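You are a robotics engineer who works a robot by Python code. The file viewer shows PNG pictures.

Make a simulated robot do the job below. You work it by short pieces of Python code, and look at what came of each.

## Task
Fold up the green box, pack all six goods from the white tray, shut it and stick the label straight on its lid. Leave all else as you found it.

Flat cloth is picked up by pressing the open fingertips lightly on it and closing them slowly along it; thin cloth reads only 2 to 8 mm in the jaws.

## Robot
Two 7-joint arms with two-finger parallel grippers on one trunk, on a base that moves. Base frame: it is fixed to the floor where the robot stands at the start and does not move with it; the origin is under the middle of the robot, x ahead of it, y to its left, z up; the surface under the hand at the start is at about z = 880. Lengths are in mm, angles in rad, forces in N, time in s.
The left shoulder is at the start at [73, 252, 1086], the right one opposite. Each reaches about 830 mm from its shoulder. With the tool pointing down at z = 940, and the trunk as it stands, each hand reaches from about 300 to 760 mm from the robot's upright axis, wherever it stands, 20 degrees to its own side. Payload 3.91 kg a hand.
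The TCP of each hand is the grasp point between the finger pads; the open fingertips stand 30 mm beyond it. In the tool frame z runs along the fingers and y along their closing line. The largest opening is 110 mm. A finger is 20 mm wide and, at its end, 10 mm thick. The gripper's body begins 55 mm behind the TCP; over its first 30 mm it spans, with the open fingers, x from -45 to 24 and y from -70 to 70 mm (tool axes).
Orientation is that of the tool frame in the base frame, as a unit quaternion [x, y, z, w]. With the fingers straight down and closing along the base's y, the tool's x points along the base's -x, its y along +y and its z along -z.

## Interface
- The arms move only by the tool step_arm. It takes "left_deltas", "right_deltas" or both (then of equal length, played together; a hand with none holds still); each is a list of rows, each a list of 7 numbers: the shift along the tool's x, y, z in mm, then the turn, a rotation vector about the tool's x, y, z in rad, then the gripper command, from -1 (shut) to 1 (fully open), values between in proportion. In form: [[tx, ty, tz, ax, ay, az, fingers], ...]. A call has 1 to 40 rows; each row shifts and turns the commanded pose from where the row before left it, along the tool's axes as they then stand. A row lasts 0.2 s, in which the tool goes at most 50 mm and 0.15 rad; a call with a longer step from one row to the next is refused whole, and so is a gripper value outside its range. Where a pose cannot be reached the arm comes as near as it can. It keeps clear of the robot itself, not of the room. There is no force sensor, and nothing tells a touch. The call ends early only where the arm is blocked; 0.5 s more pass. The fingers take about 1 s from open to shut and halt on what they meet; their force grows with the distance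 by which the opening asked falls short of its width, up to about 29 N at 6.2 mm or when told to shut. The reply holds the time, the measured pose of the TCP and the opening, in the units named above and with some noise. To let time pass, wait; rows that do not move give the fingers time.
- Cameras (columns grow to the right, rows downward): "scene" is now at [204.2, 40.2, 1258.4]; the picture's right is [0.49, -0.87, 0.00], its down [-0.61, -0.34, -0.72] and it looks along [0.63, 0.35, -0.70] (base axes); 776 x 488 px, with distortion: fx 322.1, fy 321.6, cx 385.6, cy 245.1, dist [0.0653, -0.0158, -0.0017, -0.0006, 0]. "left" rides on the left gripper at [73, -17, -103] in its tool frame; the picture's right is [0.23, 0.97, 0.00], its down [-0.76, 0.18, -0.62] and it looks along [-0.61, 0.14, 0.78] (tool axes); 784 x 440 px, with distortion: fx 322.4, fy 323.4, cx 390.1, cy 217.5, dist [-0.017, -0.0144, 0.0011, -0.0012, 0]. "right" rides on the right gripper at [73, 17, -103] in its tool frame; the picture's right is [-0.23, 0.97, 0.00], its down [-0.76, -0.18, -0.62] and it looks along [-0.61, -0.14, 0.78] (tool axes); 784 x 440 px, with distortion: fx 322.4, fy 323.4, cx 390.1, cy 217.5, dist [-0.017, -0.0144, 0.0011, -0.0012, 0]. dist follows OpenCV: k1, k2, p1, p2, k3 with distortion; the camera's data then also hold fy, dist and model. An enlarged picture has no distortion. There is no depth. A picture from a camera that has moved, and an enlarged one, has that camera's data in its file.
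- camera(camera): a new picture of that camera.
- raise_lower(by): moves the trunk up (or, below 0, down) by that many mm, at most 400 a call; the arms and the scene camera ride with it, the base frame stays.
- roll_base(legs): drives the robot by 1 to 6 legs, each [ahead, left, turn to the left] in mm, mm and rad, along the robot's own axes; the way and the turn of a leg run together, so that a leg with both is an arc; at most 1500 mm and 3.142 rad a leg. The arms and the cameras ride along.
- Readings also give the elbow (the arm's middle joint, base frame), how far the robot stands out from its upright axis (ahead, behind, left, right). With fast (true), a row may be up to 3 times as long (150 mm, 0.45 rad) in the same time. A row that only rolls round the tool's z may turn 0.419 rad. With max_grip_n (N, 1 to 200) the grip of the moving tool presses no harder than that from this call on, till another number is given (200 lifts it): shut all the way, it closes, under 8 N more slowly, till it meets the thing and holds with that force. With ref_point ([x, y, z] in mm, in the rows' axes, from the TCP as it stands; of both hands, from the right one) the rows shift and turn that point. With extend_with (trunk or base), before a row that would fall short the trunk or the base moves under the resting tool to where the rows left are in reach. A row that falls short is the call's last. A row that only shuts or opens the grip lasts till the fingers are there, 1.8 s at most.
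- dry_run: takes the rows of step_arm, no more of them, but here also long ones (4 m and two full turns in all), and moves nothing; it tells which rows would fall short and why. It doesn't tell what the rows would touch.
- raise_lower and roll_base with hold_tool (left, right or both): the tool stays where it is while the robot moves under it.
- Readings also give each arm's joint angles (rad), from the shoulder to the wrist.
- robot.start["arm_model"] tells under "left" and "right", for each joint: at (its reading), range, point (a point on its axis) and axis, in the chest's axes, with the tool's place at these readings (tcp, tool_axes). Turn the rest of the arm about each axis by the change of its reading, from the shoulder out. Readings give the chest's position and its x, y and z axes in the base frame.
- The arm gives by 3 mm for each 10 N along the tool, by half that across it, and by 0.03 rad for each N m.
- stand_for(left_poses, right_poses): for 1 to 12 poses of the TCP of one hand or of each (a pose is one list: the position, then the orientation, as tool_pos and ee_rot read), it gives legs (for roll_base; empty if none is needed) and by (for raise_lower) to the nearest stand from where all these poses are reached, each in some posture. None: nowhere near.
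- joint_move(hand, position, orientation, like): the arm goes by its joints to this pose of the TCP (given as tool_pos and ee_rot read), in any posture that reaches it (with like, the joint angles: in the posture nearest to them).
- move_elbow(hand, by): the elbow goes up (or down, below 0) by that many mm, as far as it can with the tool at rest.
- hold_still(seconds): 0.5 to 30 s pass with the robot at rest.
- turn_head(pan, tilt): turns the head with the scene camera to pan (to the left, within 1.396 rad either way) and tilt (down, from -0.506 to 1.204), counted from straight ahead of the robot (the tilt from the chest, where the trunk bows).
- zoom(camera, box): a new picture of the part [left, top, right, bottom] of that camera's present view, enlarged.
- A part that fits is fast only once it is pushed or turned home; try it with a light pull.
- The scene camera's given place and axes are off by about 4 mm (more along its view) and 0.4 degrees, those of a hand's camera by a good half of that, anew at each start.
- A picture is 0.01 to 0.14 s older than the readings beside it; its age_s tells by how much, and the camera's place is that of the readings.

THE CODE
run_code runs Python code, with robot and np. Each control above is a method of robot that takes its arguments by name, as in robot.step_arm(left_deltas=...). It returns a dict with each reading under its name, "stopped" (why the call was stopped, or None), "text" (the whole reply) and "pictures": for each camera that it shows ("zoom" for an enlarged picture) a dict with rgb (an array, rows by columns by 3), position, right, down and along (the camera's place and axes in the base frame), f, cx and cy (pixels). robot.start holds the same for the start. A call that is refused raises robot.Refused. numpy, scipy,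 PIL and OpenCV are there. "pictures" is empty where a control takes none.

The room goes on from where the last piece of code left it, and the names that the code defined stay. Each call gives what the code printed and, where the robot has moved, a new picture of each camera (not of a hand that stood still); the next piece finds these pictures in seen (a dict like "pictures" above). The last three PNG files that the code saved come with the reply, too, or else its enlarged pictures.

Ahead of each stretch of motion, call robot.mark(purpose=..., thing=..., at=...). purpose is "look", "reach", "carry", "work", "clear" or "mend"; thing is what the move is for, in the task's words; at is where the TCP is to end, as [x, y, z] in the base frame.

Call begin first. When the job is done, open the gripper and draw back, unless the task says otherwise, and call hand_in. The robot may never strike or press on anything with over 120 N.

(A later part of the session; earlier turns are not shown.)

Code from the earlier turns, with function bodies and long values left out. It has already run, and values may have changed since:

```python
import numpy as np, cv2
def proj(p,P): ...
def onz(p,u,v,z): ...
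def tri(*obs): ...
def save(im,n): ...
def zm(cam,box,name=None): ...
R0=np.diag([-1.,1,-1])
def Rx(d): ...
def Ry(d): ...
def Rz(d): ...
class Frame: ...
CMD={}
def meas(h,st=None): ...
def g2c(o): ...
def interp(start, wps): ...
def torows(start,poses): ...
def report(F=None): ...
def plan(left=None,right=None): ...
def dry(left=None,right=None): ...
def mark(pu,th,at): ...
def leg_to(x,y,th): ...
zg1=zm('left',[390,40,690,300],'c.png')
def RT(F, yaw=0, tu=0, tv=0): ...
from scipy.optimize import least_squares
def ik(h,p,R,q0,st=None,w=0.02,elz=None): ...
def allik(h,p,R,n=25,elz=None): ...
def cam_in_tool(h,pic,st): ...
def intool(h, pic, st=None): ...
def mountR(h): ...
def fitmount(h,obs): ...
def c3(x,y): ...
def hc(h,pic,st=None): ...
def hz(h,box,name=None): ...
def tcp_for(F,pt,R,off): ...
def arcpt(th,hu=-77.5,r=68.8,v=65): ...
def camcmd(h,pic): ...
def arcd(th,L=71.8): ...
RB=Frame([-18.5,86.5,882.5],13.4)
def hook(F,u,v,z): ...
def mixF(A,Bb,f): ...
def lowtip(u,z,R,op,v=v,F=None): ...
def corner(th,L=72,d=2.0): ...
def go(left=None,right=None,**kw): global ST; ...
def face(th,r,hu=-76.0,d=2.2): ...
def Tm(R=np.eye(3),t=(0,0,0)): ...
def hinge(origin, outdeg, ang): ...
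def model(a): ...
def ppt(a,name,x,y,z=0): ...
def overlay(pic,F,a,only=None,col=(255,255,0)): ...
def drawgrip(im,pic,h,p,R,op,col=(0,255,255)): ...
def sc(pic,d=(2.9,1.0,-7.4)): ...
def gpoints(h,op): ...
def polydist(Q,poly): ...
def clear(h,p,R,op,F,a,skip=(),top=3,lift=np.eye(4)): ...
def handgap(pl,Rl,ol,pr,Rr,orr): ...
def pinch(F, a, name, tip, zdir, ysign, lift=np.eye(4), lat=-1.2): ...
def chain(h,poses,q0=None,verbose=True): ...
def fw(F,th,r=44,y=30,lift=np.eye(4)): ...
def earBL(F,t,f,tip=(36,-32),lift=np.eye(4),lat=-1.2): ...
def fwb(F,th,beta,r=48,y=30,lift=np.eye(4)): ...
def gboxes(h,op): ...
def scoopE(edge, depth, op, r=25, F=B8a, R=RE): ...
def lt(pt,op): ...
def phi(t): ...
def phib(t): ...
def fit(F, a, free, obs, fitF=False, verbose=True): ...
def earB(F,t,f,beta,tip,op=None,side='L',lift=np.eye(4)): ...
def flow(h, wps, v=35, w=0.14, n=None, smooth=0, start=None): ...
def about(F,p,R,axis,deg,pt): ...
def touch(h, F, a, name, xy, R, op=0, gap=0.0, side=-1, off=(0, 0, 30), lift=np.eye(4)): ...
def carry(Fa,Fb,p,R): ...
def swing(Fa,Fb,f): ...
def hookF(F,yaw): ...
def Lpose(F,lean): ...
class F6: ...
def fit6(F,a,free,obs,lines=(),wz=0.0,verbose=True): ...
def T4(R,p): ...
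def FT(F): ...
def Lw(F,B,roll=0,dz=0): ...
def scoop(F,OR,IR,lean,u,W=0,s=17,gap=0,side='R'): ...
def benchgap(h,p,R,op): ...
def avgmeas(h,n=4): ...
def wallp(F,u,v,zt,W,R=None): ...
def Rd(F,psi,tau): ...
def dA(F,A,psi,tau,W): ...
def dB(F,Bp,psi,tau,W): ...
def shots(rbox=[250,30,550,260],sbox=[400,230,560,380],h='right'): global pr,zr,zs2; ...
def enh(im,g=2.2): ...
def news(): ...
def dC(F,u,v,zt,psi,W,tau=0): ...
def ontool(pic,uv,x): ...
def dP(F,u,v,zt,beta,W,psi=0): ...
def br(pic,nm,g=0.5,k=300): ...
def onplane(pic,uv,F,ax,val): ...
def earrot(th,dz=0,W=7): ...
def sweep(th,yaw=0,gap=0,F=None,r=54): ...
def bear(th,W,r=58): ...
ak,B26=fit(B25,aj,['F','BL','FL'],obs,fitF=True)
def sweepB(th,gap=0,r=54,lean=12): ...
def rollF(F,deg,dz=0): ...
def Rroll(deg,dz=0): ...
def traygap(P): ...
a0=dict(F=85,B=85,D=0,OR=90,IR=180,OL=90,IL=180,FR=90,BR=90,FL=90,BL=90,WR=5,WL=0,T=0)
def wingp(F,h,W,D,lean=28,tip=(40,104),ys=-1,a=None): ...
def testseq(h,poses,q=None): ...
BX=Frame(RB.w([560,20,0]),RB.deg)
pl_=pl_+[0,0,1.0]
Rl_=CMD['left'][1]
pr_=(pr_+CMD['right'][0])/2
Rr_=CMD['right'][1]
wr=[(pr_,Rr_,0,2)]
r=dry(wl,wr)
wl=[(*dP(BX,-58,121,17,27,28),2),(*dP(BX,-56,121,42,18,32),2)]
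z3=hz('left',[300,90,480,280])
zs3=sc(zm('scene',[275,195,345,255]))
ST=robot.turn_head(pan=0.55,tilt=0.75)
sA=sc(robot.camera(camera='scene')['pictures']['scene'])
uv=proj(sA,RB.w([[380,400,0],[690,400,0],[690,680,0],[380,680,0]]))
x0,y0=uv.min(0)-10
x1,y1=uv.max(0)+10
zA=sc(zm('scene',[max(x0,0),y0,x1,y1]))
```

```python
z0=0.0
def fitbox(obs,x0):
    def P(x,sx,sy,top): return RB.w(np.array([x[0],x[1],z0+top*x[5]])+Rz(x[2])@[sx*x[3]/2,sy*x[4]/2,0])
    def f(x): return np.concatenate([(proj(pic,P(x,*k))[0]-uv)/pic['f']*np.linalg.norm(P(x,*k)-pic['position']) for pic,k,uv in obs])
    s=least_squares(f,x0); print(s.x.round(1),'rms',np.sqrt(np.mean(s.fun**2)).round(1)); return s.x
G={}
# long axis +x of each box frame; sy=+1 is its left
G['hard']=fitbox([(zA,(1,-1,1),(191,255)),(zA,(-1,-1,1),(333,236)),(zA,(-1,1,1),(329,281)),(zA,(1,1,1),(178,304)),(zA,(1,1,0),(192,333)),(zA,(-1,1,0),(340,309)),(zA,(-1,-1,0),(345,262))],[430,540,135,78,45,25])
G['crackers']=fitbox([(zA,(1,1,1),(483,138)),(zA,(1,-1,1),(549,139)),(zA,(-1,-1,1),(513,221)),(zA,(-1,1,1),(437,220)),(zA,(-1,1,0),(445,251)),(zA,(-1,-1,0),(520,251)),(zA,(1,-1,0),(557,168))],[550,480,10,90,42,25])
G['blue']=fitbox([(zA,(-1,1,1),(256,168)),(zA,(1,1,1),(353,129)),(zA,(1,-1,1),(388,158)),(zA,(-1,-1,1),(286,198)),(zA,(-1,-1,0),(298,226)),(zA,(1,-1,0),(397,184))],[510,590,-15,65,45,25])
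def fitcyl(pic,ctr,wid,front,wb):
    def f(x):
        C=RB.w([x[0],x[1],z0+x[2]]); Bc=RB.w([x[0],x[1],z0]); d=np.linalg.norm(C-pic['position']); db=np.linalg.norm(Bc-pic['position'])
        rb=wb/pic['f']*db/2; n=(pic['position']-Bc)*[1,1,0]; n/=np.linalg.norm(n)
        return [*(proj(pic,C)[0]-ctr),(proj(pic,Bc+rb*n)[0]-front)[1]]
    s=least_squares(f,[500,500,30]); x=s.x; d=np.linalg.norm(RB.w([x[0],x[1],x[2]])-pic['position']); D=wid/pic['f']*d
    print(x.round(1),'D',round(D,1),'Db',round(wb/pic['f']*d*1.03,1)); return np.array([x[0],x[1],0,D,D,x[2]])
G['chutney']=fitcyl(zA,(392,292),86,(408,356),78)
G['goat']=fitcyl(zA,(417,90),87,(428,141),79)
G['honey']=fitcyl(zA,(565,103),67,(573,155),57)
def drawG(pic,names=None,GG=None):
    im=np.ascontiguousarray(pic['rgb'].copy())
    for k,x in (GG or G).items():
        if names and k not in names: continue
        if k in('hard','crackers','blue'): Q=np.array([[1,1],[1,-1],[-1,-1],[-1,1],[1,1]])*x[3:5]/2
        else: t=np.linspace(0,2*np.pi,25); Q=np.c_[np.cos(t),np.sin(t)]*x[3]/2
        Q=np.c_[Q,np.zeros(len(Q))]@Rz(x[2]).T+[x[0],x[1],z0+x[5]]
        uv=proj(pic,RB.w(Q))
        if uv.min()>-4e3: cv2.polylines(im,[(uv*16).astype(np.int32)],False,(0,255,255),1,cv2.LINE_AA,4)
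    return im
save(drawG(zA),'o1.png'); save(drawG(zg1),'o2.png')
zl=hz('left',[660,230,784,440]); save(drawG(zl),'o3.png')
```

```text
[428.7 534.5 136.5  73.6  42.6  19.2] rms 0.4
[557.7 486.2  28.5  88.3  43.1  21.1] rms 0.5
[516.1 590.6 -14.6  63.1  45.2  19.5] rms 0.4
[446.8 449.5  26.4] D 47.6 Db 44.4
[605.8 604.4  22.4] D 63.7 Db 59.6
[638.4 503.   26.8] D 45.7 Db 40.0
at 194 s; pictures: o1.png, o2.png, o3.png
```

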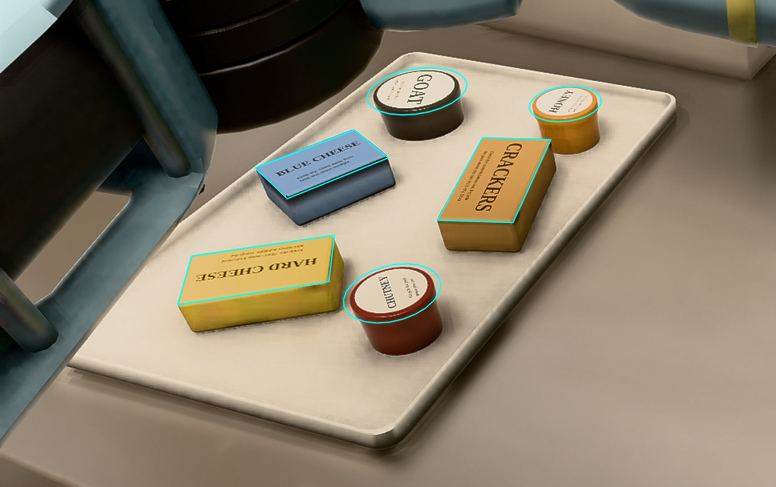

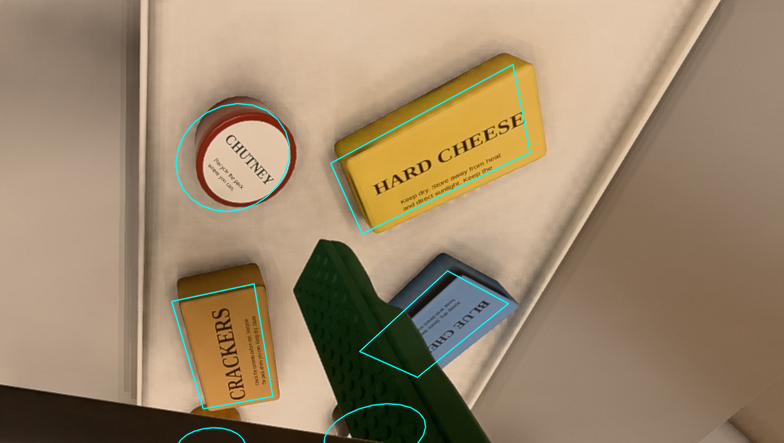

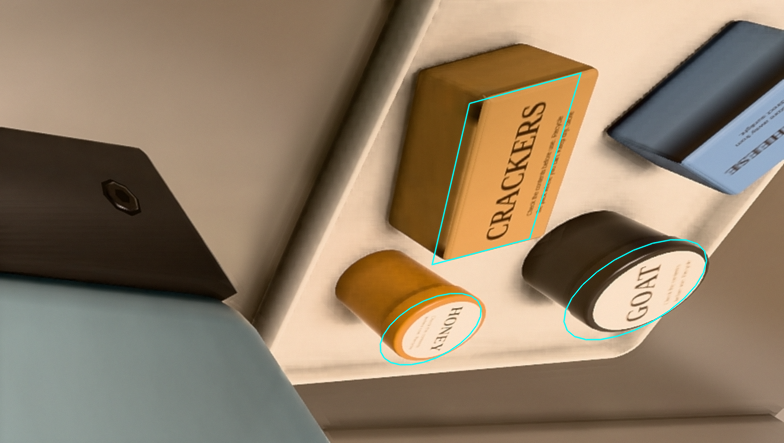

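```python
ob={'crackers':[(zA,(1,1,1),(483,138)),(zA,(1,-1,1),(549,139)),(zA,(-1,-1,1),(513,221)),(zA,(-1,1,1),(437,220)),(zA,(-1,1,0),(445,251)),(zA,(-1,-1,0),(520,251)),(zA,(1,-1,0),(557,168)),
  (zl,(-1,-1,1),(476,104)),(zl,(-1,1,1),(599,69)),(zl,(1,-1,1),(445,260)),(zl,(-1,-1,0),(419,67)),(zl,(-1,1,0),(521,43)),(zl,(1,-1,0),(388,222)),
  (zg1,(-1,-1,1),(181,300)),(zg1,(-1,1,1),(267,284)),(zg1,(1,1,1),(280,400)),(zg1,(1,-1,1),(208,411))],
 'hard':[(zA,(1,-1,1),(191,255)),(zA,(-1,-1,1),(333,236)),(zA,(-1,1,1),(329,281)),(zA,(1,1,1),(178,304)),(zA,(1,1,0),(192,333)),(zA,(-1,1,0),(340,309)),(zA,(-1,-1,0),(345,262)),
  (zg1,(-1,1,1),(345,160)),(zg1,(1,1,1),(532,61)),(zg1,(1,-1,1),(548,155)),(zg1,(-1,-1,1),(376,235))],
 'blue':[(zA,(-1,1,1),(256,168)),(zA,(1,1,1),(353,129)),(zA,(1,-1,1),(388,158)),(zA,(-1,-1,1),(286,198)),(zA,(-1,-1,0),(298,226)),(zA,(1,-1,0),(397,184)),(zg1,(-1,1,1),(519,303)),(zg1,(-1,-1,0),(443,252)),(zl,(1,-1,1),(682,163)),(zl,(1,-1,0),(607,131)),(zl,(1,1,1),(738,194))]}
for z0 in(0,2,4,6):
    print('z0',z0)
    for k in ob: fitbox(ob[k],G[k])
for k,o in(('honey',((zA,565,103),(zl,440,331))),('goat',((zA,417,90),(zl,646,289))),('chutney',((zA,392,292),(zg1,246,160)))):
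    X,e=tri(*o); print(k,RB.l(X).round(1),e)
```

```text
z0 0
[555.3 488.5  28.2  87.7  43.8  22.4] rms 2.5
[428.5 538.3 136.4  74.9  44.1  19.1] rms 2.7
[514.8 591.7 -14.4  62.4  45.1  21.2] rms 4.6
z0 2
[554.5 486.4  28.4  87.2  43.7  21.5] rms 2.4
[427.7 536.6 136.3  74.5  43.9  18.7] rms 2.9
[515.5 590.9 -14.6  62.9  45.2  19.9] rms 4.7
z0 4
[553.8 484.3  28.6  86.6  43.7  20.6] rms 2.6
[427.  534.8 136.2  74.1  43.7  18.4] rms 3.2
[488.1 420.8 -67.  176.9  63.3 111.5] rms 77.0
z0 6
[553.  482.2  28.8  86.1  43.6  19.6] rms 3.1
[426.3 533.1 136.2  73.7  43.5  18. ] rms 3.5
[489.9 414.6 -66.7 177.9  66.7 112.8] rms 79.4
honey [633.3 497.4  31.4] [0.4, 0.4]
goat [600.  596.3  27.3] [0.1, 0.1]
chutney [449.  456.4  20.7] [1.7, 1.7]
at 194 s; pictures: none, as the robot has not moved
```

```python
z0=1.0
G={'hard':np.array([428,537,-43.6,75,44,20.]),'crackers':np.array([555,487,28.4,87,44,22.]),'blue':np.array([515,591,-14.5,63,45,20.5]),
   'chutney':np.array([447,453,0,43,43,26.]),'goat':np.array([602,599,25,56,56,25.]),'honey':np.array([635,499,25,41,41,29.])}
DEST={'hard':(-26,-67),'chutney':(46,-67),'blue':(-31,0),'goat':(41,0),'crackers':(-22,67),'honey':(52,67)}
for uv in((383,434),(674,96),(415,54),(70,362)): print('tray',RB.l(onz(zA,*uv,890)).round(0))
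def Rg_(F,yaw,lean=12): return F.R@Rz(yaw)@Ry(-lean)@R0
def pickp(k,zt,W,lean=12): x=G[k]; R=Rg_(RB,x[2],lean); return (RB.w([x[0],x[1],zt])+R@[-(0 if zt>40 else 0),0,0]+RB.R@Rz(x[2])@[2,0,0]-R@[0,0,30],R,W)
def goodsgap(P,GG,skip=()):
    Q=RB.l(np.vstack([v for k,v in gpoints('left',P[2]).items()])@P[1].T+P[0]); out=[]
    for k,x in GG.items():
        if k in skip: continue
        L=(Q-[x[0],x[1],0])@Rz(x[2]); dz=np.maximum(L[:,2]-x[5]-z0,0)
        d=np.hypot(np.maximum(abs(L[:,0])-x[3]/2,0),np.maximum(abs(L[:,1])-x[4]/2,0)) if k in('hard','crackers','blue') else np.maximum(np.hypot(L[:,0],L[:,1])-x[3]/2,0)
        out.append((round(float(np.hypot(d,dz).min())),k))
    return sorted(out)[:3]
order=['hard','chutney','blue','crackers','goat','honey']
for i,k in enumerate(order): print(k,goodsgap(pickp(k,7,G[k][4]+24),G,skip=order[:i]))
hov=pickp('hard',72,70)
l1=dP(BX,-54,122,92,8,40); l2=(RB.w([490,260,135]),Rg_(RB,-12,4),55)
wl=flow('left',[l1,l2,(hov[0]+[0,0,25],hov[1],70),hov],v=42,smooth=1)
pw,_=wingp(BX,'right',5,0,18)
waitR=(pw[0]+BX.R@[-35,-110,45],pw[1],40)
pR,RR=CMD['right'][:2]
r1=(pR+[0,0,1],RR,28); r2=dP(BX,-52,-120,92,14,34); r3=(BX.w([-25,-200,180]),RT(BX,-35,0,8),40)
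wr=[(*r1,2)]+flow('right',[r2,r3,waitR],v=36,smooth=1,start=r1)
print(BX.l(waitR[0]).round(0))
print('L',[clear('left',*P[:3],BX,a0,top=1)[0] for P in wl[:6]]); print('R',[clear('right',*P[:3],BX,a0,top=1)[0] for P in wr])
dry(wl,wr);
```

```text
tray [385. 394.   8.]
tray [709. 472.   8.]
tray [660. 671.   8.]
tray [338. 567.   8.]
hard [(12, 'hard'), (19, 'blue'), (39, 'chutney')]
chutney [(12, 'chutney'), (47, 'crackers'), (80, 'blue')]
blue [(12, 'blue'), (43, 'goat'), (48, 'crackers')]
crackers [(12, 'crackers'), (44, 'honey'), (61, 'goat')]
goat [(12, 'goat'), (28, 'honey')]
honey [(12, 'honey')]
[  57. -270.  250.]
L [(10, 'tip-1', 'IL'), (14, 'tip-1', 'SL'), (32, 'tip-1', 'SL'), (62, 'tip-1', 'OL'), (96, 'tip-1', 'OL'), (104, 'tip+1', 'table')]
R [(0, 'barrel', 'D'), (9, 'tip+1', 'IR'), (10, 'tip+1', 'IR'), (21, 'tip+1', 'SR'), (39, 'tip+1', 'SR'), (56, 'tip+1', 'SR'), (65, 'side', 'WR'), (66, 'rail', 'WR'), (68, 'shank+1', 'WR'), (64, 'shank+1', 'WR'), (62, 'shank+1', 'WR'), (60, 'tip+1', 'WR'), (60, 'tip+1', 'WR'), (67, 'tip+1', 'WR'), (78, 'tip+1', 'WR'), (85, 'tip+1', 'WR')]
rows 17 | every row is in reach
at 194 s; pictures: scene
```

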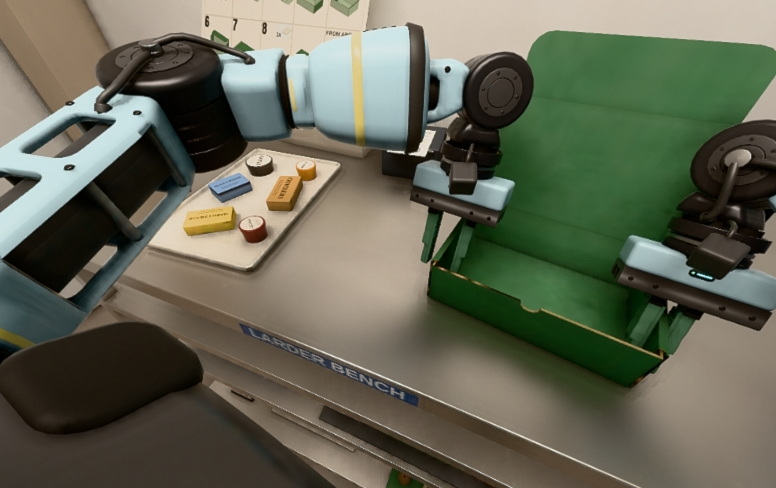

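```python
mark('reach','hard cheese',hov[0])
go(wl,wr); report(RB)
pl=hc('left',robot.camera(camera='left')['pictures']['left']); save(drawG(pl),'o1.png')
sB=sc(robot.camera(camera='scene')['pictures']['scene'])
zb=sc(zm('scene',[410,170,710,400])); save(overlay(zb,BX,a0,only=['bottom','F']),'o2.png')
```

```text
left box [422.4 540.1 102.1] err [-2.6  0.2  0.8] rot [0.1 0.5 0.2] open 70.2 q [2.307, 1.585, -1.51, 1.742, 1.73, -1.656, -0.572] elb [-57.3, 678.8, 1091.3]
right box [ 619.6 -249.5  248.1] err [ 2.4  0.2 -1.4] rot [ 0.2  0.1 -0.3] open 39.8 q [2.562, 0.511, -1.731, 0.881, -0.983, 1.792, -1.002] elb [411.0, -209.8, 1211.1]
at 198 s; pictures: scene, right, left, o1.png, o2.png
```

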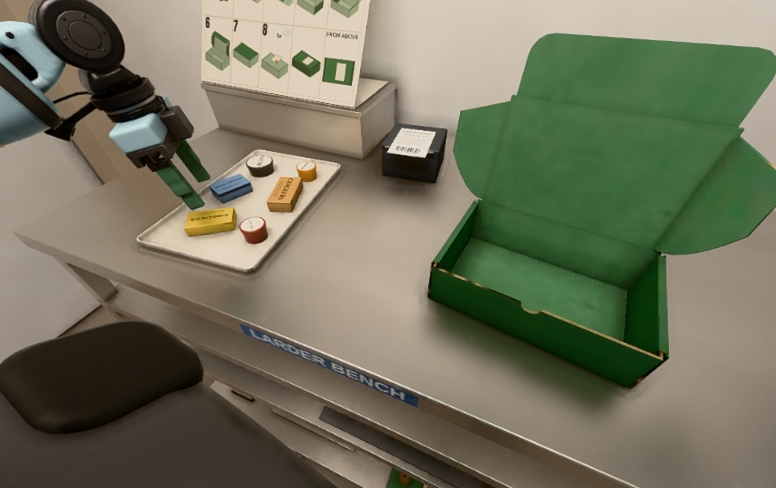

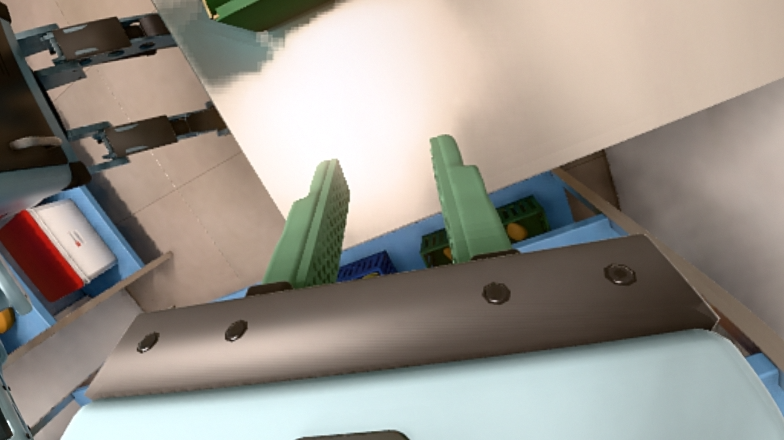

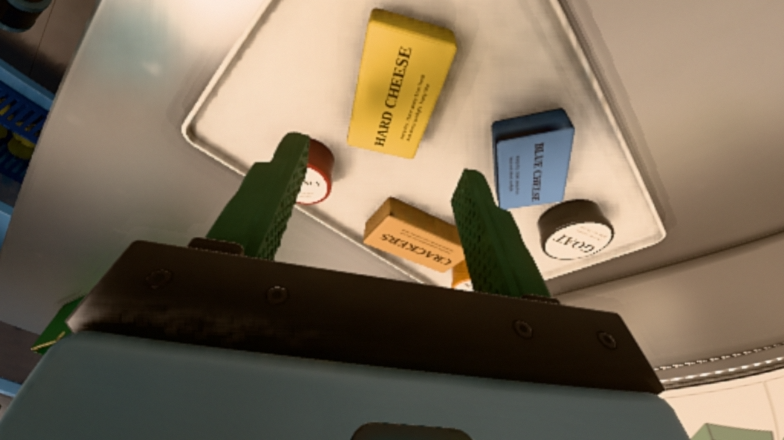

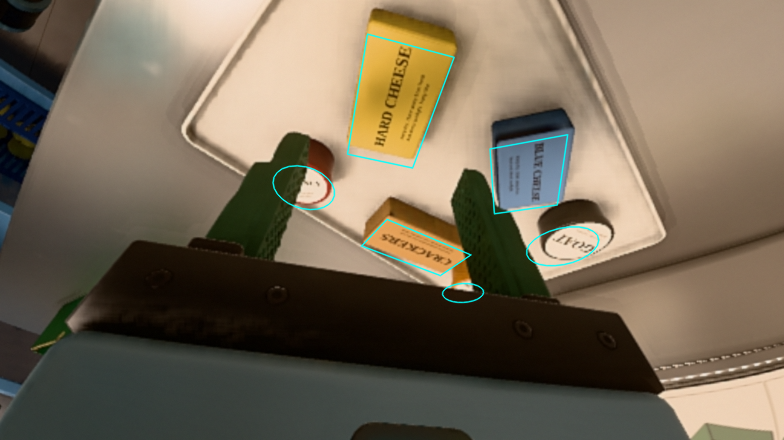

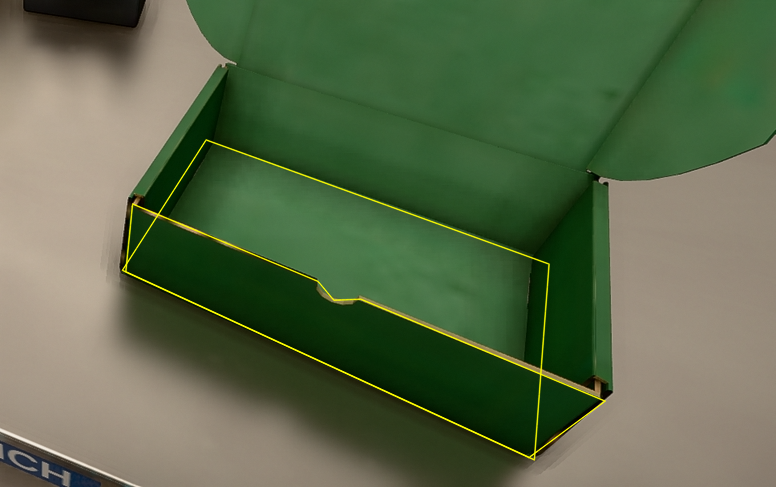

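```python
zp=sc(zm('scene',[195,0,375,115])); save(zp['rgb'],'zp.png')
zh1=hz('left',[270,0,620,215]); save(zh1['rgb'],'a.png')
zh2=hz('left',[350,90,700,300]); save(zh2['rgb'],'b.png')
```

```text
at 198 s; pictures: zp.png, a.png, b.png
```

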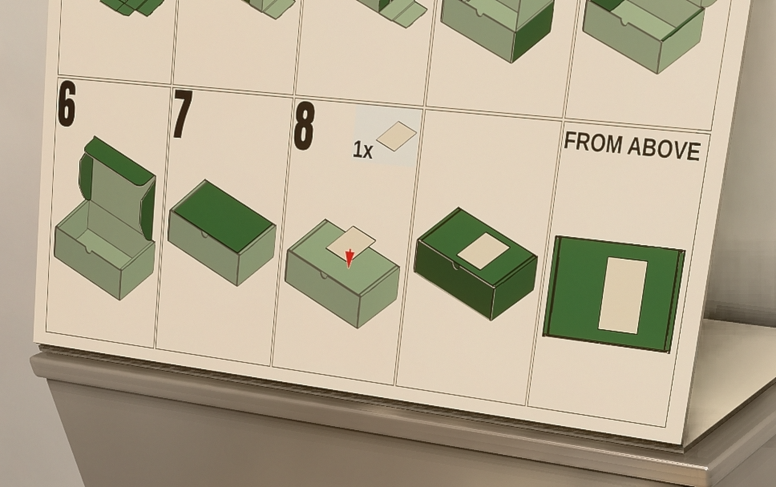

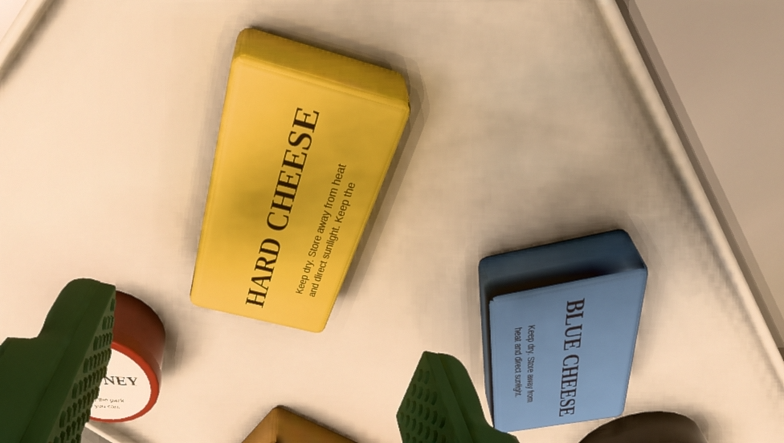

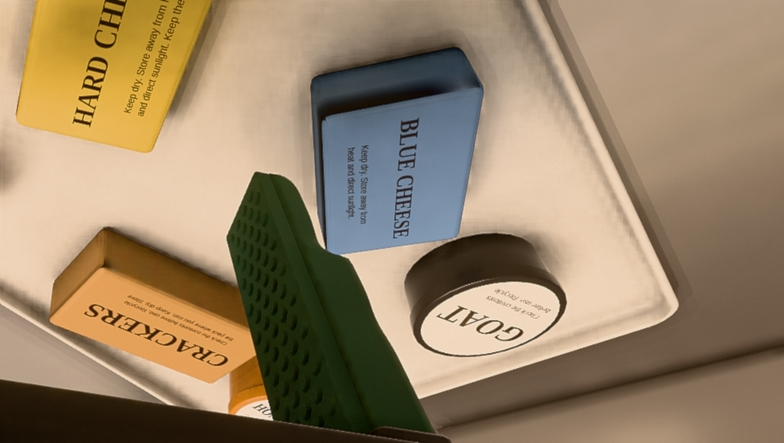

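```python
obH={'hard':[(zh1,(-1,-1,1),(231,56)),(zh1,(-1,1,1),(413,105)),(zh1,(1,1,1),(324,334)),(zh1,(1,-1,1),(187,305)),(zh1,(-1,-1,0),(241,24)),(zh1,(-1,1,0),(407,71))],
 'blue':[(zh2,(-1,-1,1),(322,116)),(zh2,(-1,1,1),(486,86)),(zh2,(1,1,1),(459,238)),(zh2,(1,-1,1),(326,256)),(zh2,(-1,-1,0),(309,75)),(zh2,(-1,1,0),(461,44))],
 'crackers':[(zh2,(-1,1,1),(100,266)),(zh2,(-1,-1,1),(49,321)),(zh2,(1,-1,1),(211,384)),(zh2,(-1,1,0),(105,225)),(zh2,(-1,-1,0),(54,281))]}
obS={'hard':[(zA,(-1,1,1),(191,255)),(zA,(1,1,1),(333,236)),(zA,(1,-1,1),(329,281)),(zA,(-1,-1,1),(178,304)),(zA,(-1,-1,0),(192,333)),(zA,(1,-1,0),(340,309))],'blue':ob['blue'][:6],'crackers':ob['crackers'][:7]}
for z0 in(-1,1,3):
    print('z0',z0)
    for k in obH: fitbox(obH[k]+obS[k],G[k])
z0=1
print('hand only'); 
for k in obH: fitbox(obH[k],G[k])
for k,o in(('goat',((zA,417,90),(zh2,488,314))),('chutney',((zA,392,292),(zh1,108,378)))):
    X,e=tri(*o); print(k,RB.l(X).round(1),e)
for uv in((183,130),(665,237),(560,0),(268,0),(400,272),(560,275)): print(uv,RB.l(onz(pl,*uv,892)).round(0))
print(tri((zA,383,440),(pl,184,131))[0]-[0,0,882.5],tri((zA,412,54),(pl,664,237))[0]-[0,0,882.5])
```

```text
z0 -1
[428.3 538.8 -43.2  76.8  45.4  16.4] rms 2.6
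[517.8 595.5 -14.4  65.6  46.5  17.6] rms 1.6
[558.5 488.2  28.1  89.7  43.6  20.3] rms 1.1
z0 1
[428.2 538.6 -43.2  77.   45.7  14.5] rms 2.8
[517.3 595.1 -14.4  65.8  46.8  16. ] rms 2.1
[558.  487.8  27.9  89.6  43.5  18.6] rms 1.6
z0 3
[428.  538.4 -43.1  77.1  45.9  12.6] rms 3.2
[516.8 594.8 -14.3  66.   47.1  14.3] rms 2.6
[557.5 487.5  27.8  89.5  43.5  16.9] rms 2.2
hand only
[422.7 541.5 -44.2  73.1  44.6  21.7] rms 0.3
[511.4 596.  -14.7  63.8  44.5  22.1] rms 0.2
[552.4 491.3  28.   87.9  43.4  22.2] rms 0.2
goat [612.3 613.8  16. ] [0.7, 0.7]
chutney [448.  453.7  21.9] [1.6, 1.6]
(183, 130) [377. 402.  10.]
(665, 237) [653. 682.  10.]
(560, 0) [420. 632.  10.]
(268, 0) [352. 510.  10.]
(400, 272) [601. 445.  10.]
(560, 275) [679. 591.  10.]
[261.12312714 558.73698887   3.72531541] [ 4.73313842e+02  9.09245353e+02 -2.14245652e-01]
at 198 s; pictures: none, as the robot has not moved
```

```python
z0=0.0
print(RB.l(onz(zh2,488,314,882.5+24)).round(1),RB.l(onz(zh1,108,378,882.5+27)).round(1))
G['hard'][:]=[423.8,540.6,-44,74,44.5,21.5]; G['blue'][:]=[512.6,595.8,-14.6,64,45,21.5]; G['crackers'][:]=[553.6,490.8,28,88,43.5,22]
G['chutney'][:3]=[443.5,455,-42]; G['goat'][:3]=[602,608,22]; G['honey'][:3]=[634,506,18]
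BX=Frame(RB.w([560,21.5,0]),RB.deg)
RIM=np.array([[377,402],[712,467],[653,682],[325,612]],float)
def rimgap(P):
    Q=RB.l(np.vstack([v for k,v in gpoints('left',P[2]).items() if k[:3]=='tip'])@P[1].T+P[0]); d=1e9
    for a_,b_ in zip(RIM,np.roll(RIM,-1,0)):
        ab=b_-a_; t=np.clip((Q[:,:2]-a_)@ab/(ab@ab),0,1); d=min(d,np.hypot(np.linalg.norm(Q[:,:2]-a_-t[:,None]*ab,axis=1)-3,np.maximum(Q[:,2]-11,0)).min())
    return round(float(d))
def tipp(F,xy,zt,yaw,W,lean=12): R=Rg_(F,yaw,lean); return (F.w([xy[0],xy[1],zt])+F.R@Rz(yaw)@[2,0,0]-R@[0,0,30],R,W)
ZT={'hard':6,'blue':6,'crackers':6,'chutney':9,'goat':8,'honey':11}
PK={}   # goods already in the box, in RB
def objpts(k,P):
    x=G[k]; R=P[1]@Rg_(RB,0).T; c=P[0]+P[1]@[0,0,30]+R@RB.R@[-2,0,-ZT[k]]
    return c+np.array([[a_,b_,0] for a_ in np.linspace(-x[3]/2,x[3]/2,7) for b_ in np.linspace(-x[4]/2,x[4]/2,5)])@(R@RB.R).T
def objgap(k,P):
    L=BX.l(objpts(k,P)); return min((round(float(polydist((L-M[:3,3])@M[:3,:3],poly).min())),nm) for nm,(M,poly) in model(a0).items() if nm!='bottom')
def carrypath(k):
    x=G[k]; d=DEST[k]; st=tipp(RB,x,ZT[k],x[2],0)
    mid=BX.l(st[0])*0.5+np.array([min(d[0],15),119,0])*0.5
    W_=[tipp(RB,x,ZT[k]+50,x[2],0),tipp(BX,(min(mid[0],15),mid[1]),104,x[2]*0.45,0),tipp(BX,(min(d[0],25),max(d[1]+45,100)),112,x[2]*0.05,0),tipp(BX,d,112 if d[1]>30 else 95,0,0),tipp(BX,d,45,0,0)]
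    w=flow('left',W_,v=46,smooth=1,start=st)
    return st,w,tipp(BX,d,ZT[k]+0.8,0,0)
def checkcarry(k):
    st,w,pl_=carrypath(k); Wd=G[k][4]; rest={n:v for n,v in G.items() if n not in PK and n!=k}
    print(k,'pick: goods',goodsgap((st[0],st[1],Wd+22),rest)[:1],'rim',rimgap((st[0],st[1],Wd+22)))
    print(' carry min hand',min(clear('left',P[0],P[1],Wd,BX,a0,top=1)[0] for P in w[2:]),'obj',min(objgap(k,P) for P in w[2:]),'rows',len(w))
    print(' place: box',[c for c in clear('left',pl_[0],pl_[1],Wd+7,BX,a0,top=12) if c[2] not in('table','bottom')][:2],'goods',goodsgap((pl_[0],pl_[1],Wd+7),PK)[:1],'obj',objgap(k,pl_),'R gap',handgap(pl_[0],pl_[1],Wd,*CMD['right']))
    return st,w,pl_
for k in order:
    checkcarry(k); PK[k]=np.array([*RB.l(BX.w([*DEST[k],0]))[:2],0,*G[k][3:]])
PK={}
```

```text
[598.5 612.7  24. ] [442.9 458.8  27. ]
hard pick: goods [(21, 'blue')] rim 34
 carry min hand (8, 'shank-1', 'IR') obj (18, 'F') rows 16
 place: box [(2, 'mount-1', 'IR'), (3, 'mount-1', 'SR')] goods [] obj (15, 'F') R gap 149
chutney pick: goods [(26, 'crackers')] rim 1
 carry min hand (9, 'shank-1', 'IR') obj (13, 'B') rows 15
 place: box [(5, 'mount-1', 'SR'), (5, 'mount-1', 'IR')] goods [(24, 'hard')] obj (10, 'B') R gap 131
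blue pick: goods [(44, 'goat')] rim 9
 carry min hand (33, 'tip-1', 'SL') obj (18, 'F') rows 16
 place: box [(20, 'rail', 'F'), (26, 'mount-1', 'F')] goods [(9, 'hard')] obj (15, 'F') R gap 212
crackers pick: goods [(46, 'honey')] rim 7
 carry min hand (8, 'shank+1', 'IL') obj (15, 'F') rows 12
 place: box [(2, 'mount+1', 'IL'), (4, 'mount+1', 'SL')] goods [(9, 'blue')] obj (12, 'F') R gap 273
goat pick: goods [(31, 'honey')] rim 8
 carry min hand (22, 'side', 'D') obj (12, 'B') rows 16
 place: box [(19, 'side', 'D'), (26, 'tip+1', 'B')] goods [(4, 'chutney')] obj (9, 'B') R gap 198
honey pick: goods [] rim 8
 carry min hand (10, 'shank+1', 'IL') obj (8, 'B') rows 13
 place: box [(6, 'shank+1', 'IL'), (7, 'mount+1', 'SL')] goods [(5, 'goat')] obj (5, 'B') R gap 253
at 198 s; pictures: none, as the robot has not moved
```

```python
DEST.update(hard=(-26,-64),crackers=(-22,64),chutney=(46,-68),honey=(51,68)); ZT.update(hard=7.5,crackers=7.5,blue=7,chutney=10)
G['chutney'][:3]=[443.2,457,-55]; G['goat'][:2]=[600,610.5]
NAME={'hard':'hard cheese','blue':'blue cheese','crackers':'crackers','chutney':'chutney','goat':'goat cheese','honey':'honey'}
def grasp(k,pre=None,extra=20):
    x=G[k]; st=tipp(RB,x,ZT[k],x[2],x[4]+extra)
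    w=(pre or [])+([] if pre else flow('left',[st],v=30))
    mark('reach',NAME[k],st[0])
    if not go(w+[(st[0],st[1],0,1)] if False else w,None): return False
    ok=go([(st[0],st[1],0,1)],None,max_grip_n=12)
    op=ST['left_opening']; print(k,'opening',op,'expected',x[4]); return ok and abs(op-x[4])<7
def place(k):
    st,w,pl_=checkcarry(k)
    mark('carry',NAME[k]+' into the green box',pl_[0])
    w=w+flow('left',[pl_],v=22,start=w[-1][:3])
    ok=go(w,None); report(BX); return ok
p,R=meas('left'); CMD['left'][0]=(CMD['left'][0]+p)/2
if grasp('hard'):
    zg=hz('left',[250,60,550,280]); save(zg['rgb'],'a.png')
    place('hard')
    pl=hc('left',robot.camera(camera='left')['pictures']['left'])
```

```text
hard opening 44.8 expected 44.5
hard pick: goods [(22, 'blue')] rim 34
 carry min hand (11, 'shank-1', 'IR') obj (18, 'F') rows 16
 place: box [(5, 'mount-1', 'IR'), (6, 'mount-1', 'SR')] goods [] obj (15, 'F') R gap 152
left box [-30.1 -62.9  38.3] err [0.2 1.1 0.7] rot [-0.2  0.2 -0. ] open 44.5 q [2.229, 0.101, -1.639, 1.489, 1.491, -1.482, 1.396] elb [315.5, 430.3, 1117.8]
right box [  59.2 -271.1  248. ] err [ 1.9  0.1 -1.5] rot [-0.1 -0.1 -0.2] open 39.8 q [2.573, 0.51, -1.731, 0.88, -0.983, 1.798, -1.004] elb [406.9, -211.2, 1211.0]
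at 205 s; pictures: scene, left, a.png
```

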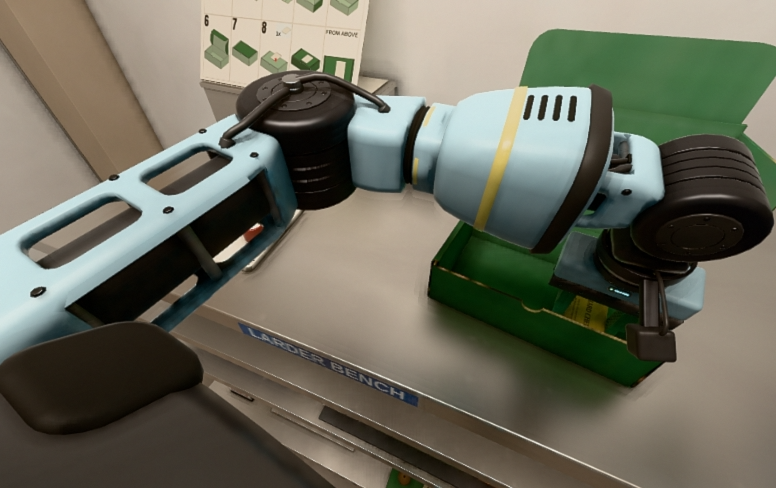

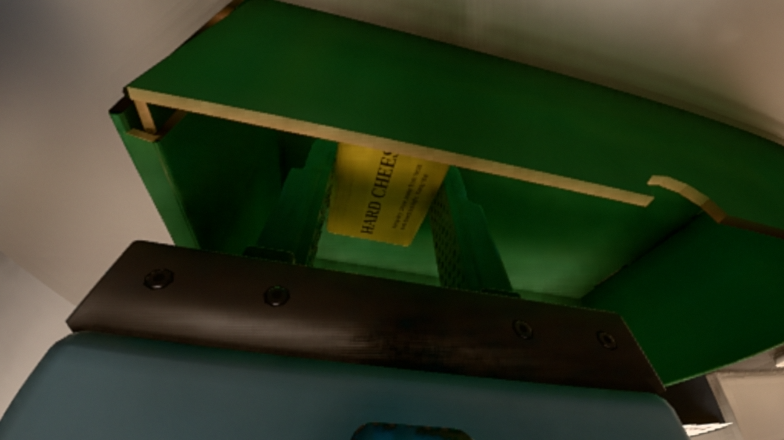

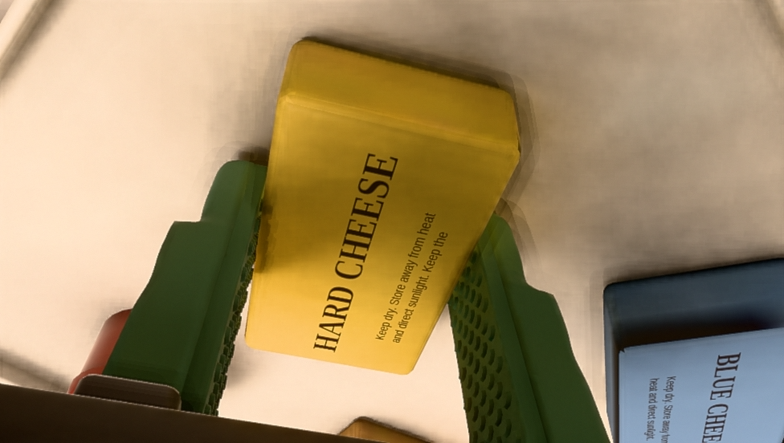

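```python
def toolpts_ok(w,GG):
    return min(goodsgap(P[:3],GG)[0] for P in w) if GG else None
def release(k):
    p,R,_=CMD['left']; W=ST['left_opening']+7.5
    mark('clear',NAME[k],p+[0,0,40]); ok=go([(p,R,W,1)],None)
    PK[k]=np.array([*RB.l(BX.w([*DEST[k],0]))[:2],0,*G[k][3:]]); return W
def nextpath(k,k2,W,extra=20):
    d=DEST[k]; x=G[k2]; W2=x[4]+extra; st=tipp(RB,x,ZT[k2],x[2],W2)
    mid=BX.l(st[0])*0.5+np.array([min(d[0],15),119,0])*0.5
    W_=[tipp(BX,d,50,0,W),tipp(BX,d,110 if d[1]>30 else 95,0,W),tipp(BX,(min(d[0],25),max(d[1]+45,100)),108,x[2]*0.08,W),tipp(BX,(min(mid[0],15),mid[1]),98,x[2]*0.55,W2),tipp(RB,x,72,x[2],W2),tipp(RB,x,36,x[2],W2)]
    w=flow('left',W_,v=46,smooth=1); w=w+flow('left',[st],v=24,start=w[-1][:3])
    rest={n:v for n,v in G.items() if n not in PK}
    print('to',k2,'box',min(clear('left',*P[:3],BX,a0,top=1)[0] for P in w[1:]),'goods',toolpts_ok(w,rest),'rim',rimgap(st),'rows',len(w)); return w
def cycle(k,k2,extra=20):
    W=release(k); w=nextpath(k,k2,W,extra); r=dry(w,None)
    if 'every row' not in r['text']: return False
    mark('reach',NAME[k2],w[-1][0])
    if not go(w,None): return False
    pg=hz('left',[230,60,560,280]); save(pg['rgb'],'a.png')
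    ok=go([(w[-1][0],w[-1][1],0,1)],None,max_grip_n=12); op=ST['left_opening']; print(k2,'opening',op,'expected',G[k2][4])
    return ok and abs(op-G[k2][4])<7
if cycle('hard','chutney',18):
    pg=hz('left',[230,60,560,280]); save(pg['rgb'],'b.png')
    place('chutney')
```

```text
to chutney box (10, 'tip+1', 'table') goods (9, 'chutney') rim 11 rows 17
rows 17 | every row is in reach
chutney opening 40.5 expected 43.0
chutney pick: goods [(26, 'crackers')] rim 10
 carry min hand (8, 'shank-1', 'IR') obj (13, 'B') rows 15
 place: box [(4, 'shank-1', 'IR'), (4, 'mount-1', 'SR')] goods [(24, 'hard')] obj (10, 'B') R gap 130
left box [ 43.2 -66.8  40.2] err [1.5 1.2 0.1] rot [-0.1  0.1 -0.1] open 40.5 q [2.197, -0.005, -1.632, 1.126, 1.489, -1.463, 1.138] elb [323.8, 393.3, 1109.3]
right box [  59.  -271.2  249.6] err [ 1.7 -0.1  0.1] rot [-0.  -0.1 -0.2] open 39.8 q [2.562, 0.513, -1.73, 0.888, -0.984, 1.791, -1.002] elb [412.7, -209.8, 1213.7]
at 215 s; pictures: scene, left, a.png, b.png
```

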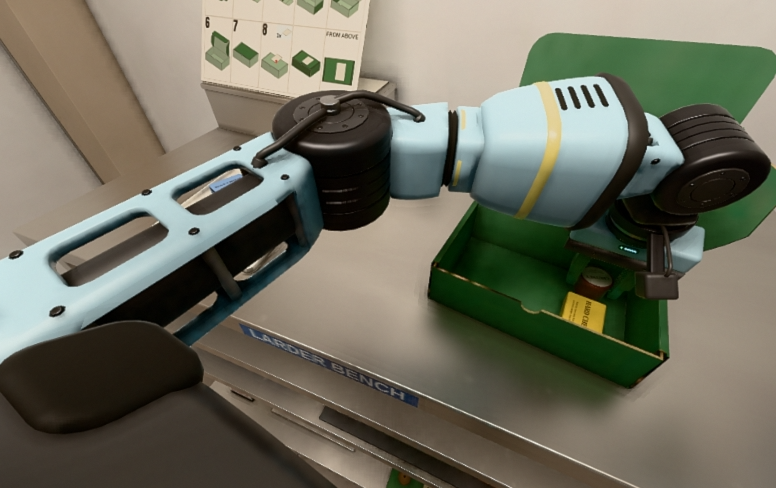

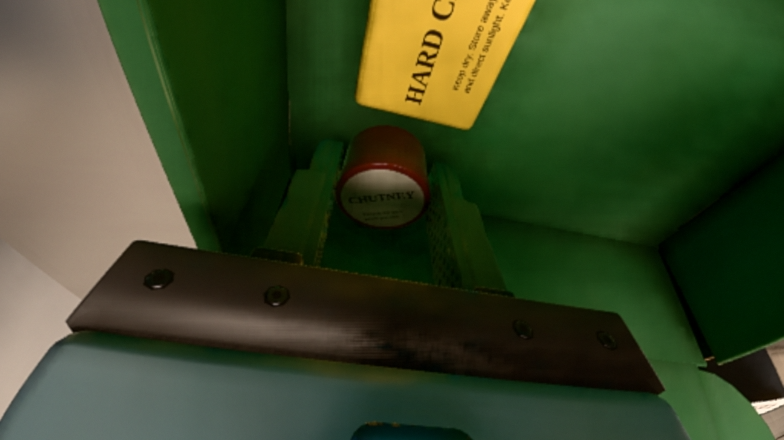

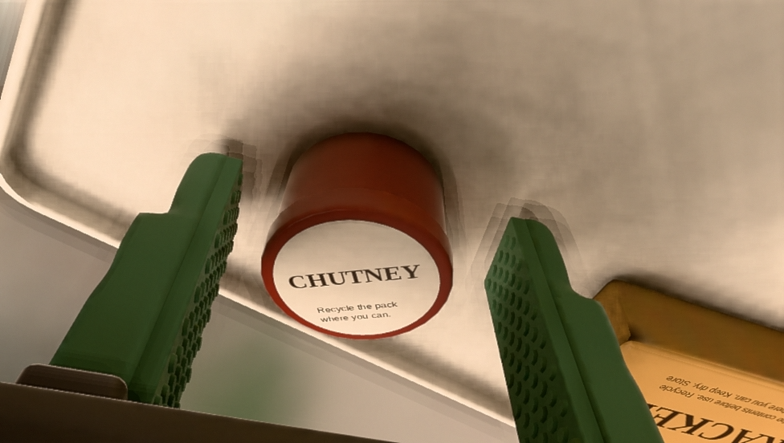

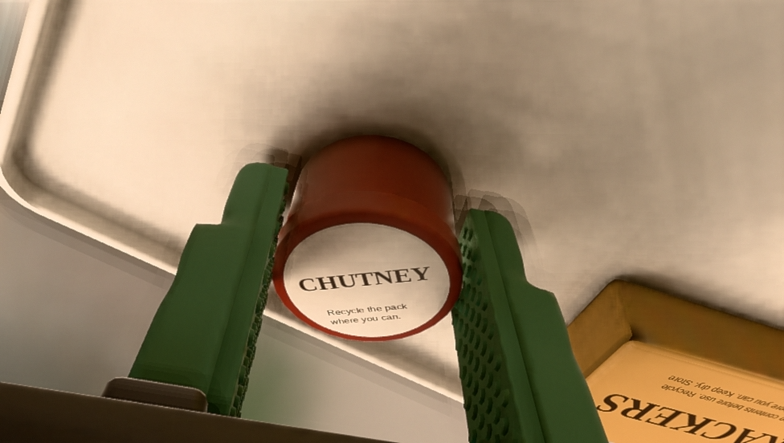

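```python
G['chutney'][3:5]=41
if cycle('chutney','blue',18):
    pg=hz('left',[230,60,560,280]); save(pg['rgb'],'b.png')
    place('blue')
```

```text
to blue box (7, 'tip+1', 'table') goods (9, 'blue') rim 11 rows 21
rows 21 | every row is in reach
blue opening 44.7 expected 45.0
blue pick: goods [(41, 'goat')] rim 9
 carry min hand (33, 'tip-1', 'SL') obj (18, 'F') rows 16
 place: box [(21, 'rail', 'F'), (26, 'mount-1', 'F')] goods [(6, 'hard')] obj (15, 'F') R gap 212
left box [-33.6   0.2  37.7] err [1.6 0.2 0.6] rot [ 0.   0.1 -0.1] open 44.5 q [2.206, 0.29, -1.621, 1.669, 1.457, -1.499, 1.384] elb [294.2, 489.8, 1112.3]
right box [  58.9 -271.3  249.7] err [ 1.7 -0.2  0.2] rot [-0.1 -0.1 -0.2] open 39.8 q [2.573, 0.511, -1.747, 0.885, -0.972, 1.787, -1.005] elb [408.4, -214.2, 1213.9]
at 226 s; pictures: scene, left, a.png, b.png
```

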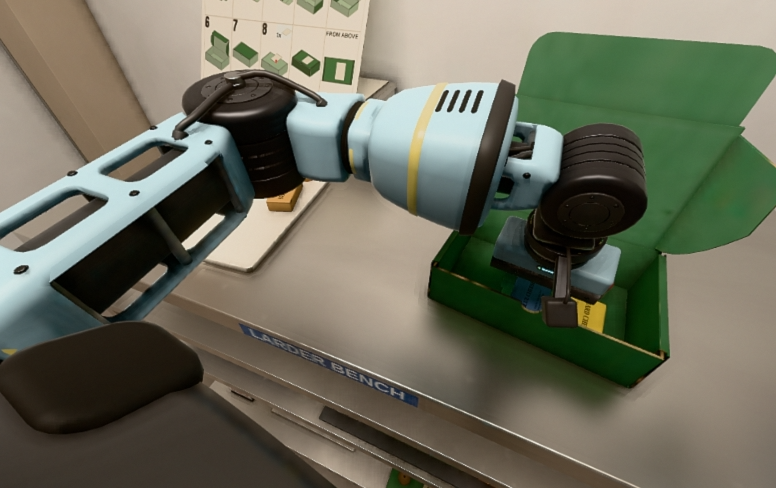

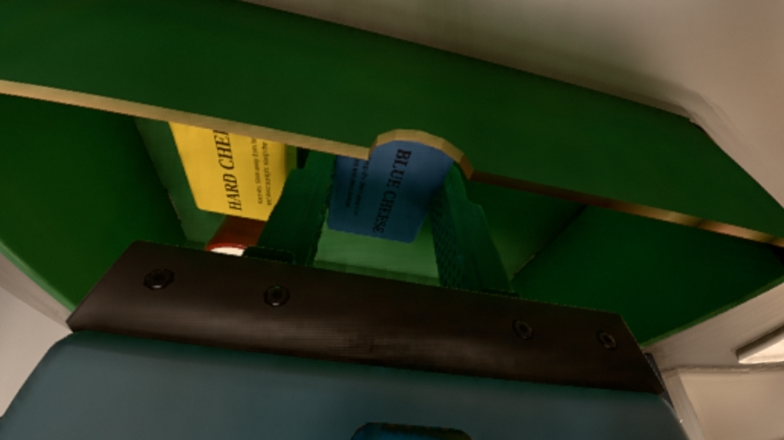

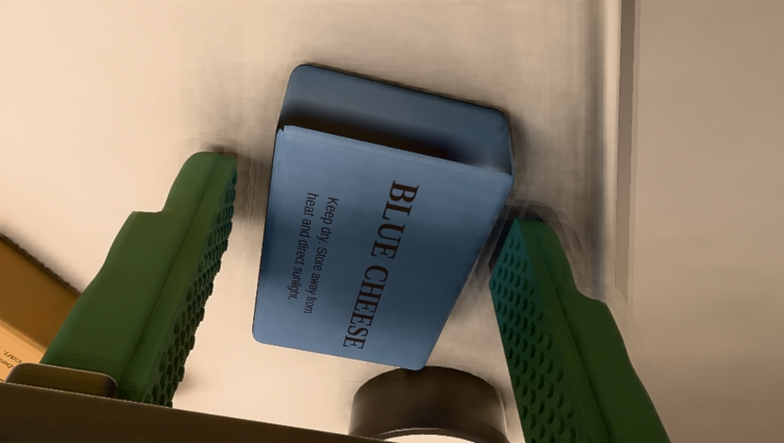

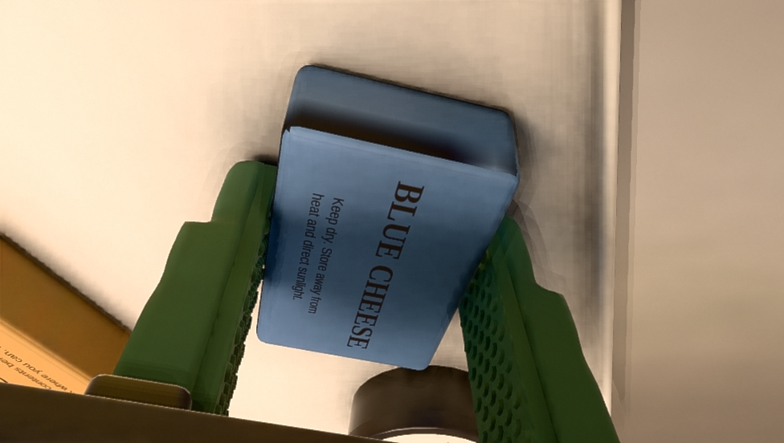

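```python
if cycle('blue','crackers',18):
    pg=hz('left',[230,60,560,280]); save(pg['rgb'],'b.png')
    place('crackers')
```

```text
to crackers box (8, 'tip+1', 'table') goods (9, 'crackers') rim 9 rows 17
rows 17 | every row is in reach
crackers opening 44.0 expected 43.5
crackers pick: goods [(46, 'honey')] rim 7
 carry min hand (11, 'shank+1', 'IL') obj (15, 'F') rows 13
 place: box [(6, 'mount+1', 'IL'), (7, 'mount+1', 'SL')] goods [(6, 'blue')] obj (12, 'F') R gap 270
left box [-25.1  64.5  37.7] err [1.1 0.5 0.1] rot [-0.4  0.4  0.3] open 44.1 q [2.199, 0.463, -1.616, 1.758, 1.452, -1.492, 1.307] elb [266.1, 539.3, 1111.9]
right box [  59.  -271.2  249.7] err [ 1.7 -0.1  0.2] rot [ 0.1 -0.2 -0.3] open 39.8 q [2.571, 0.511, -1.747, 0.887, -0.972, 1.787, -1.005] elb [411.0, -211.0, 1214.2]
at 235 s; pictures: scene, left, a.png, b.png
```

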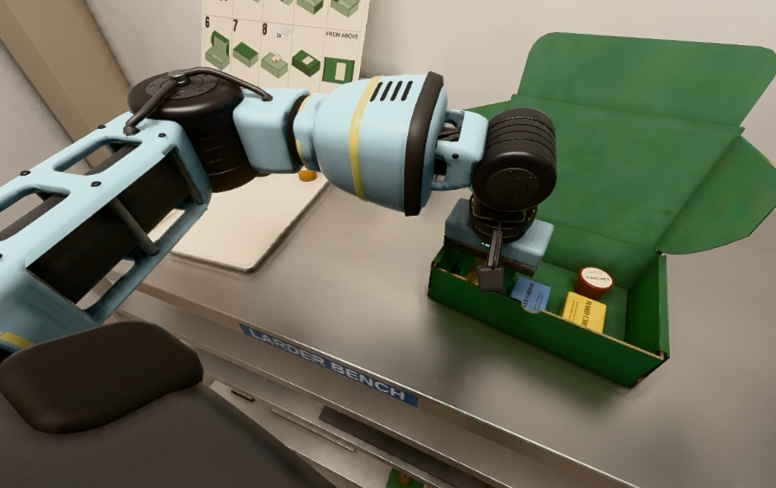

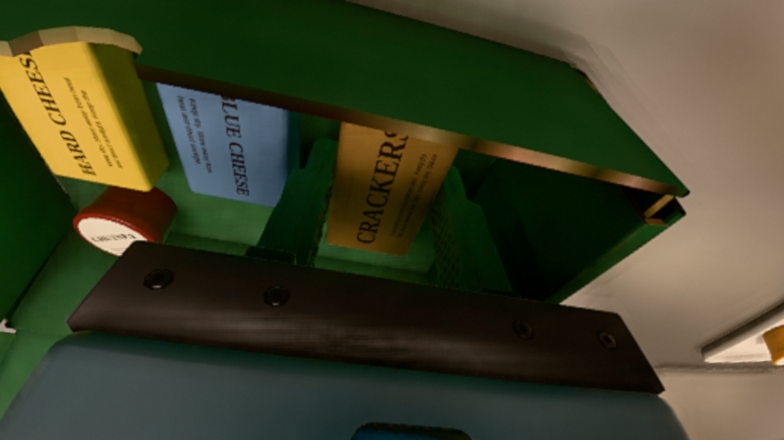

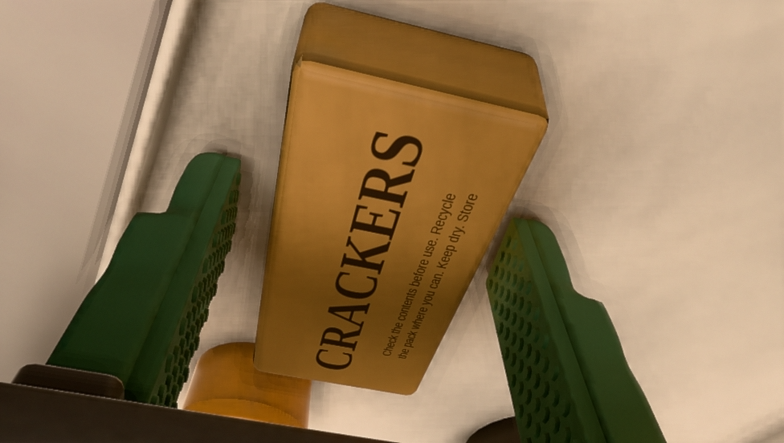

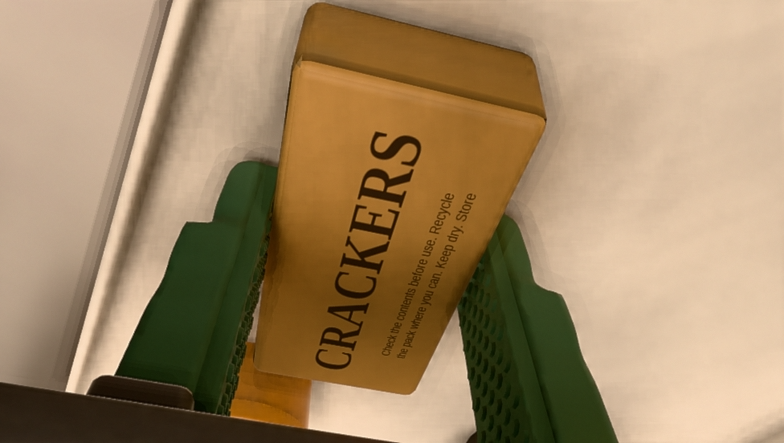

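```python
DEST['goat']=(41,1)
if cycle('crackers','goat',20):
    pg=hz('left',[230,60,560,280]); save(pg['rgb'],'b.png')
    st,w,pl_=carrypath('goat'); r=dry(w,None)
    if 'every row' in r['text']: place('goat')
```

```text
to goat box (8, 'tip+1', 'table') goods (10, 'goat') rim 7 rows 19
rows 19 | every row is in reach
goat opening 54.4 expected 56.0
rows 16 | every row is in reach
goat pick: goods [(34, 'honey')] rim 6
 carry min hand (22, 'side', 'D') obj (12, 'B') rows 16
 place: box [(19, 'side', 'D'), (26, 'tip+1', 'B')] goods [(7, 'chutney')] obj (9, 'B') R gap 199
left box [37.6  1.3 39.3] err [0.8 0.3 1.2] rot [-0.3  0.3 -0. ] open 54.4 q [2.185, 0.208, -1.613, 1.349, 1.464, -1.471, 1.152] elb [307.6, 465.3, 1108.3]
right box [  58.9 -271.3  249.7] err [ 1.7 -0.2  0.2] rot [-0.  -0.1 -0.2] open 39.8 q [2.555, 0.515, -1.714, 0.888, -0.997, 1.796, -0.998] elb [410.4, -212.7, 1211.2]
at 246 s; pictures: scene, left, a.png, b.png
```

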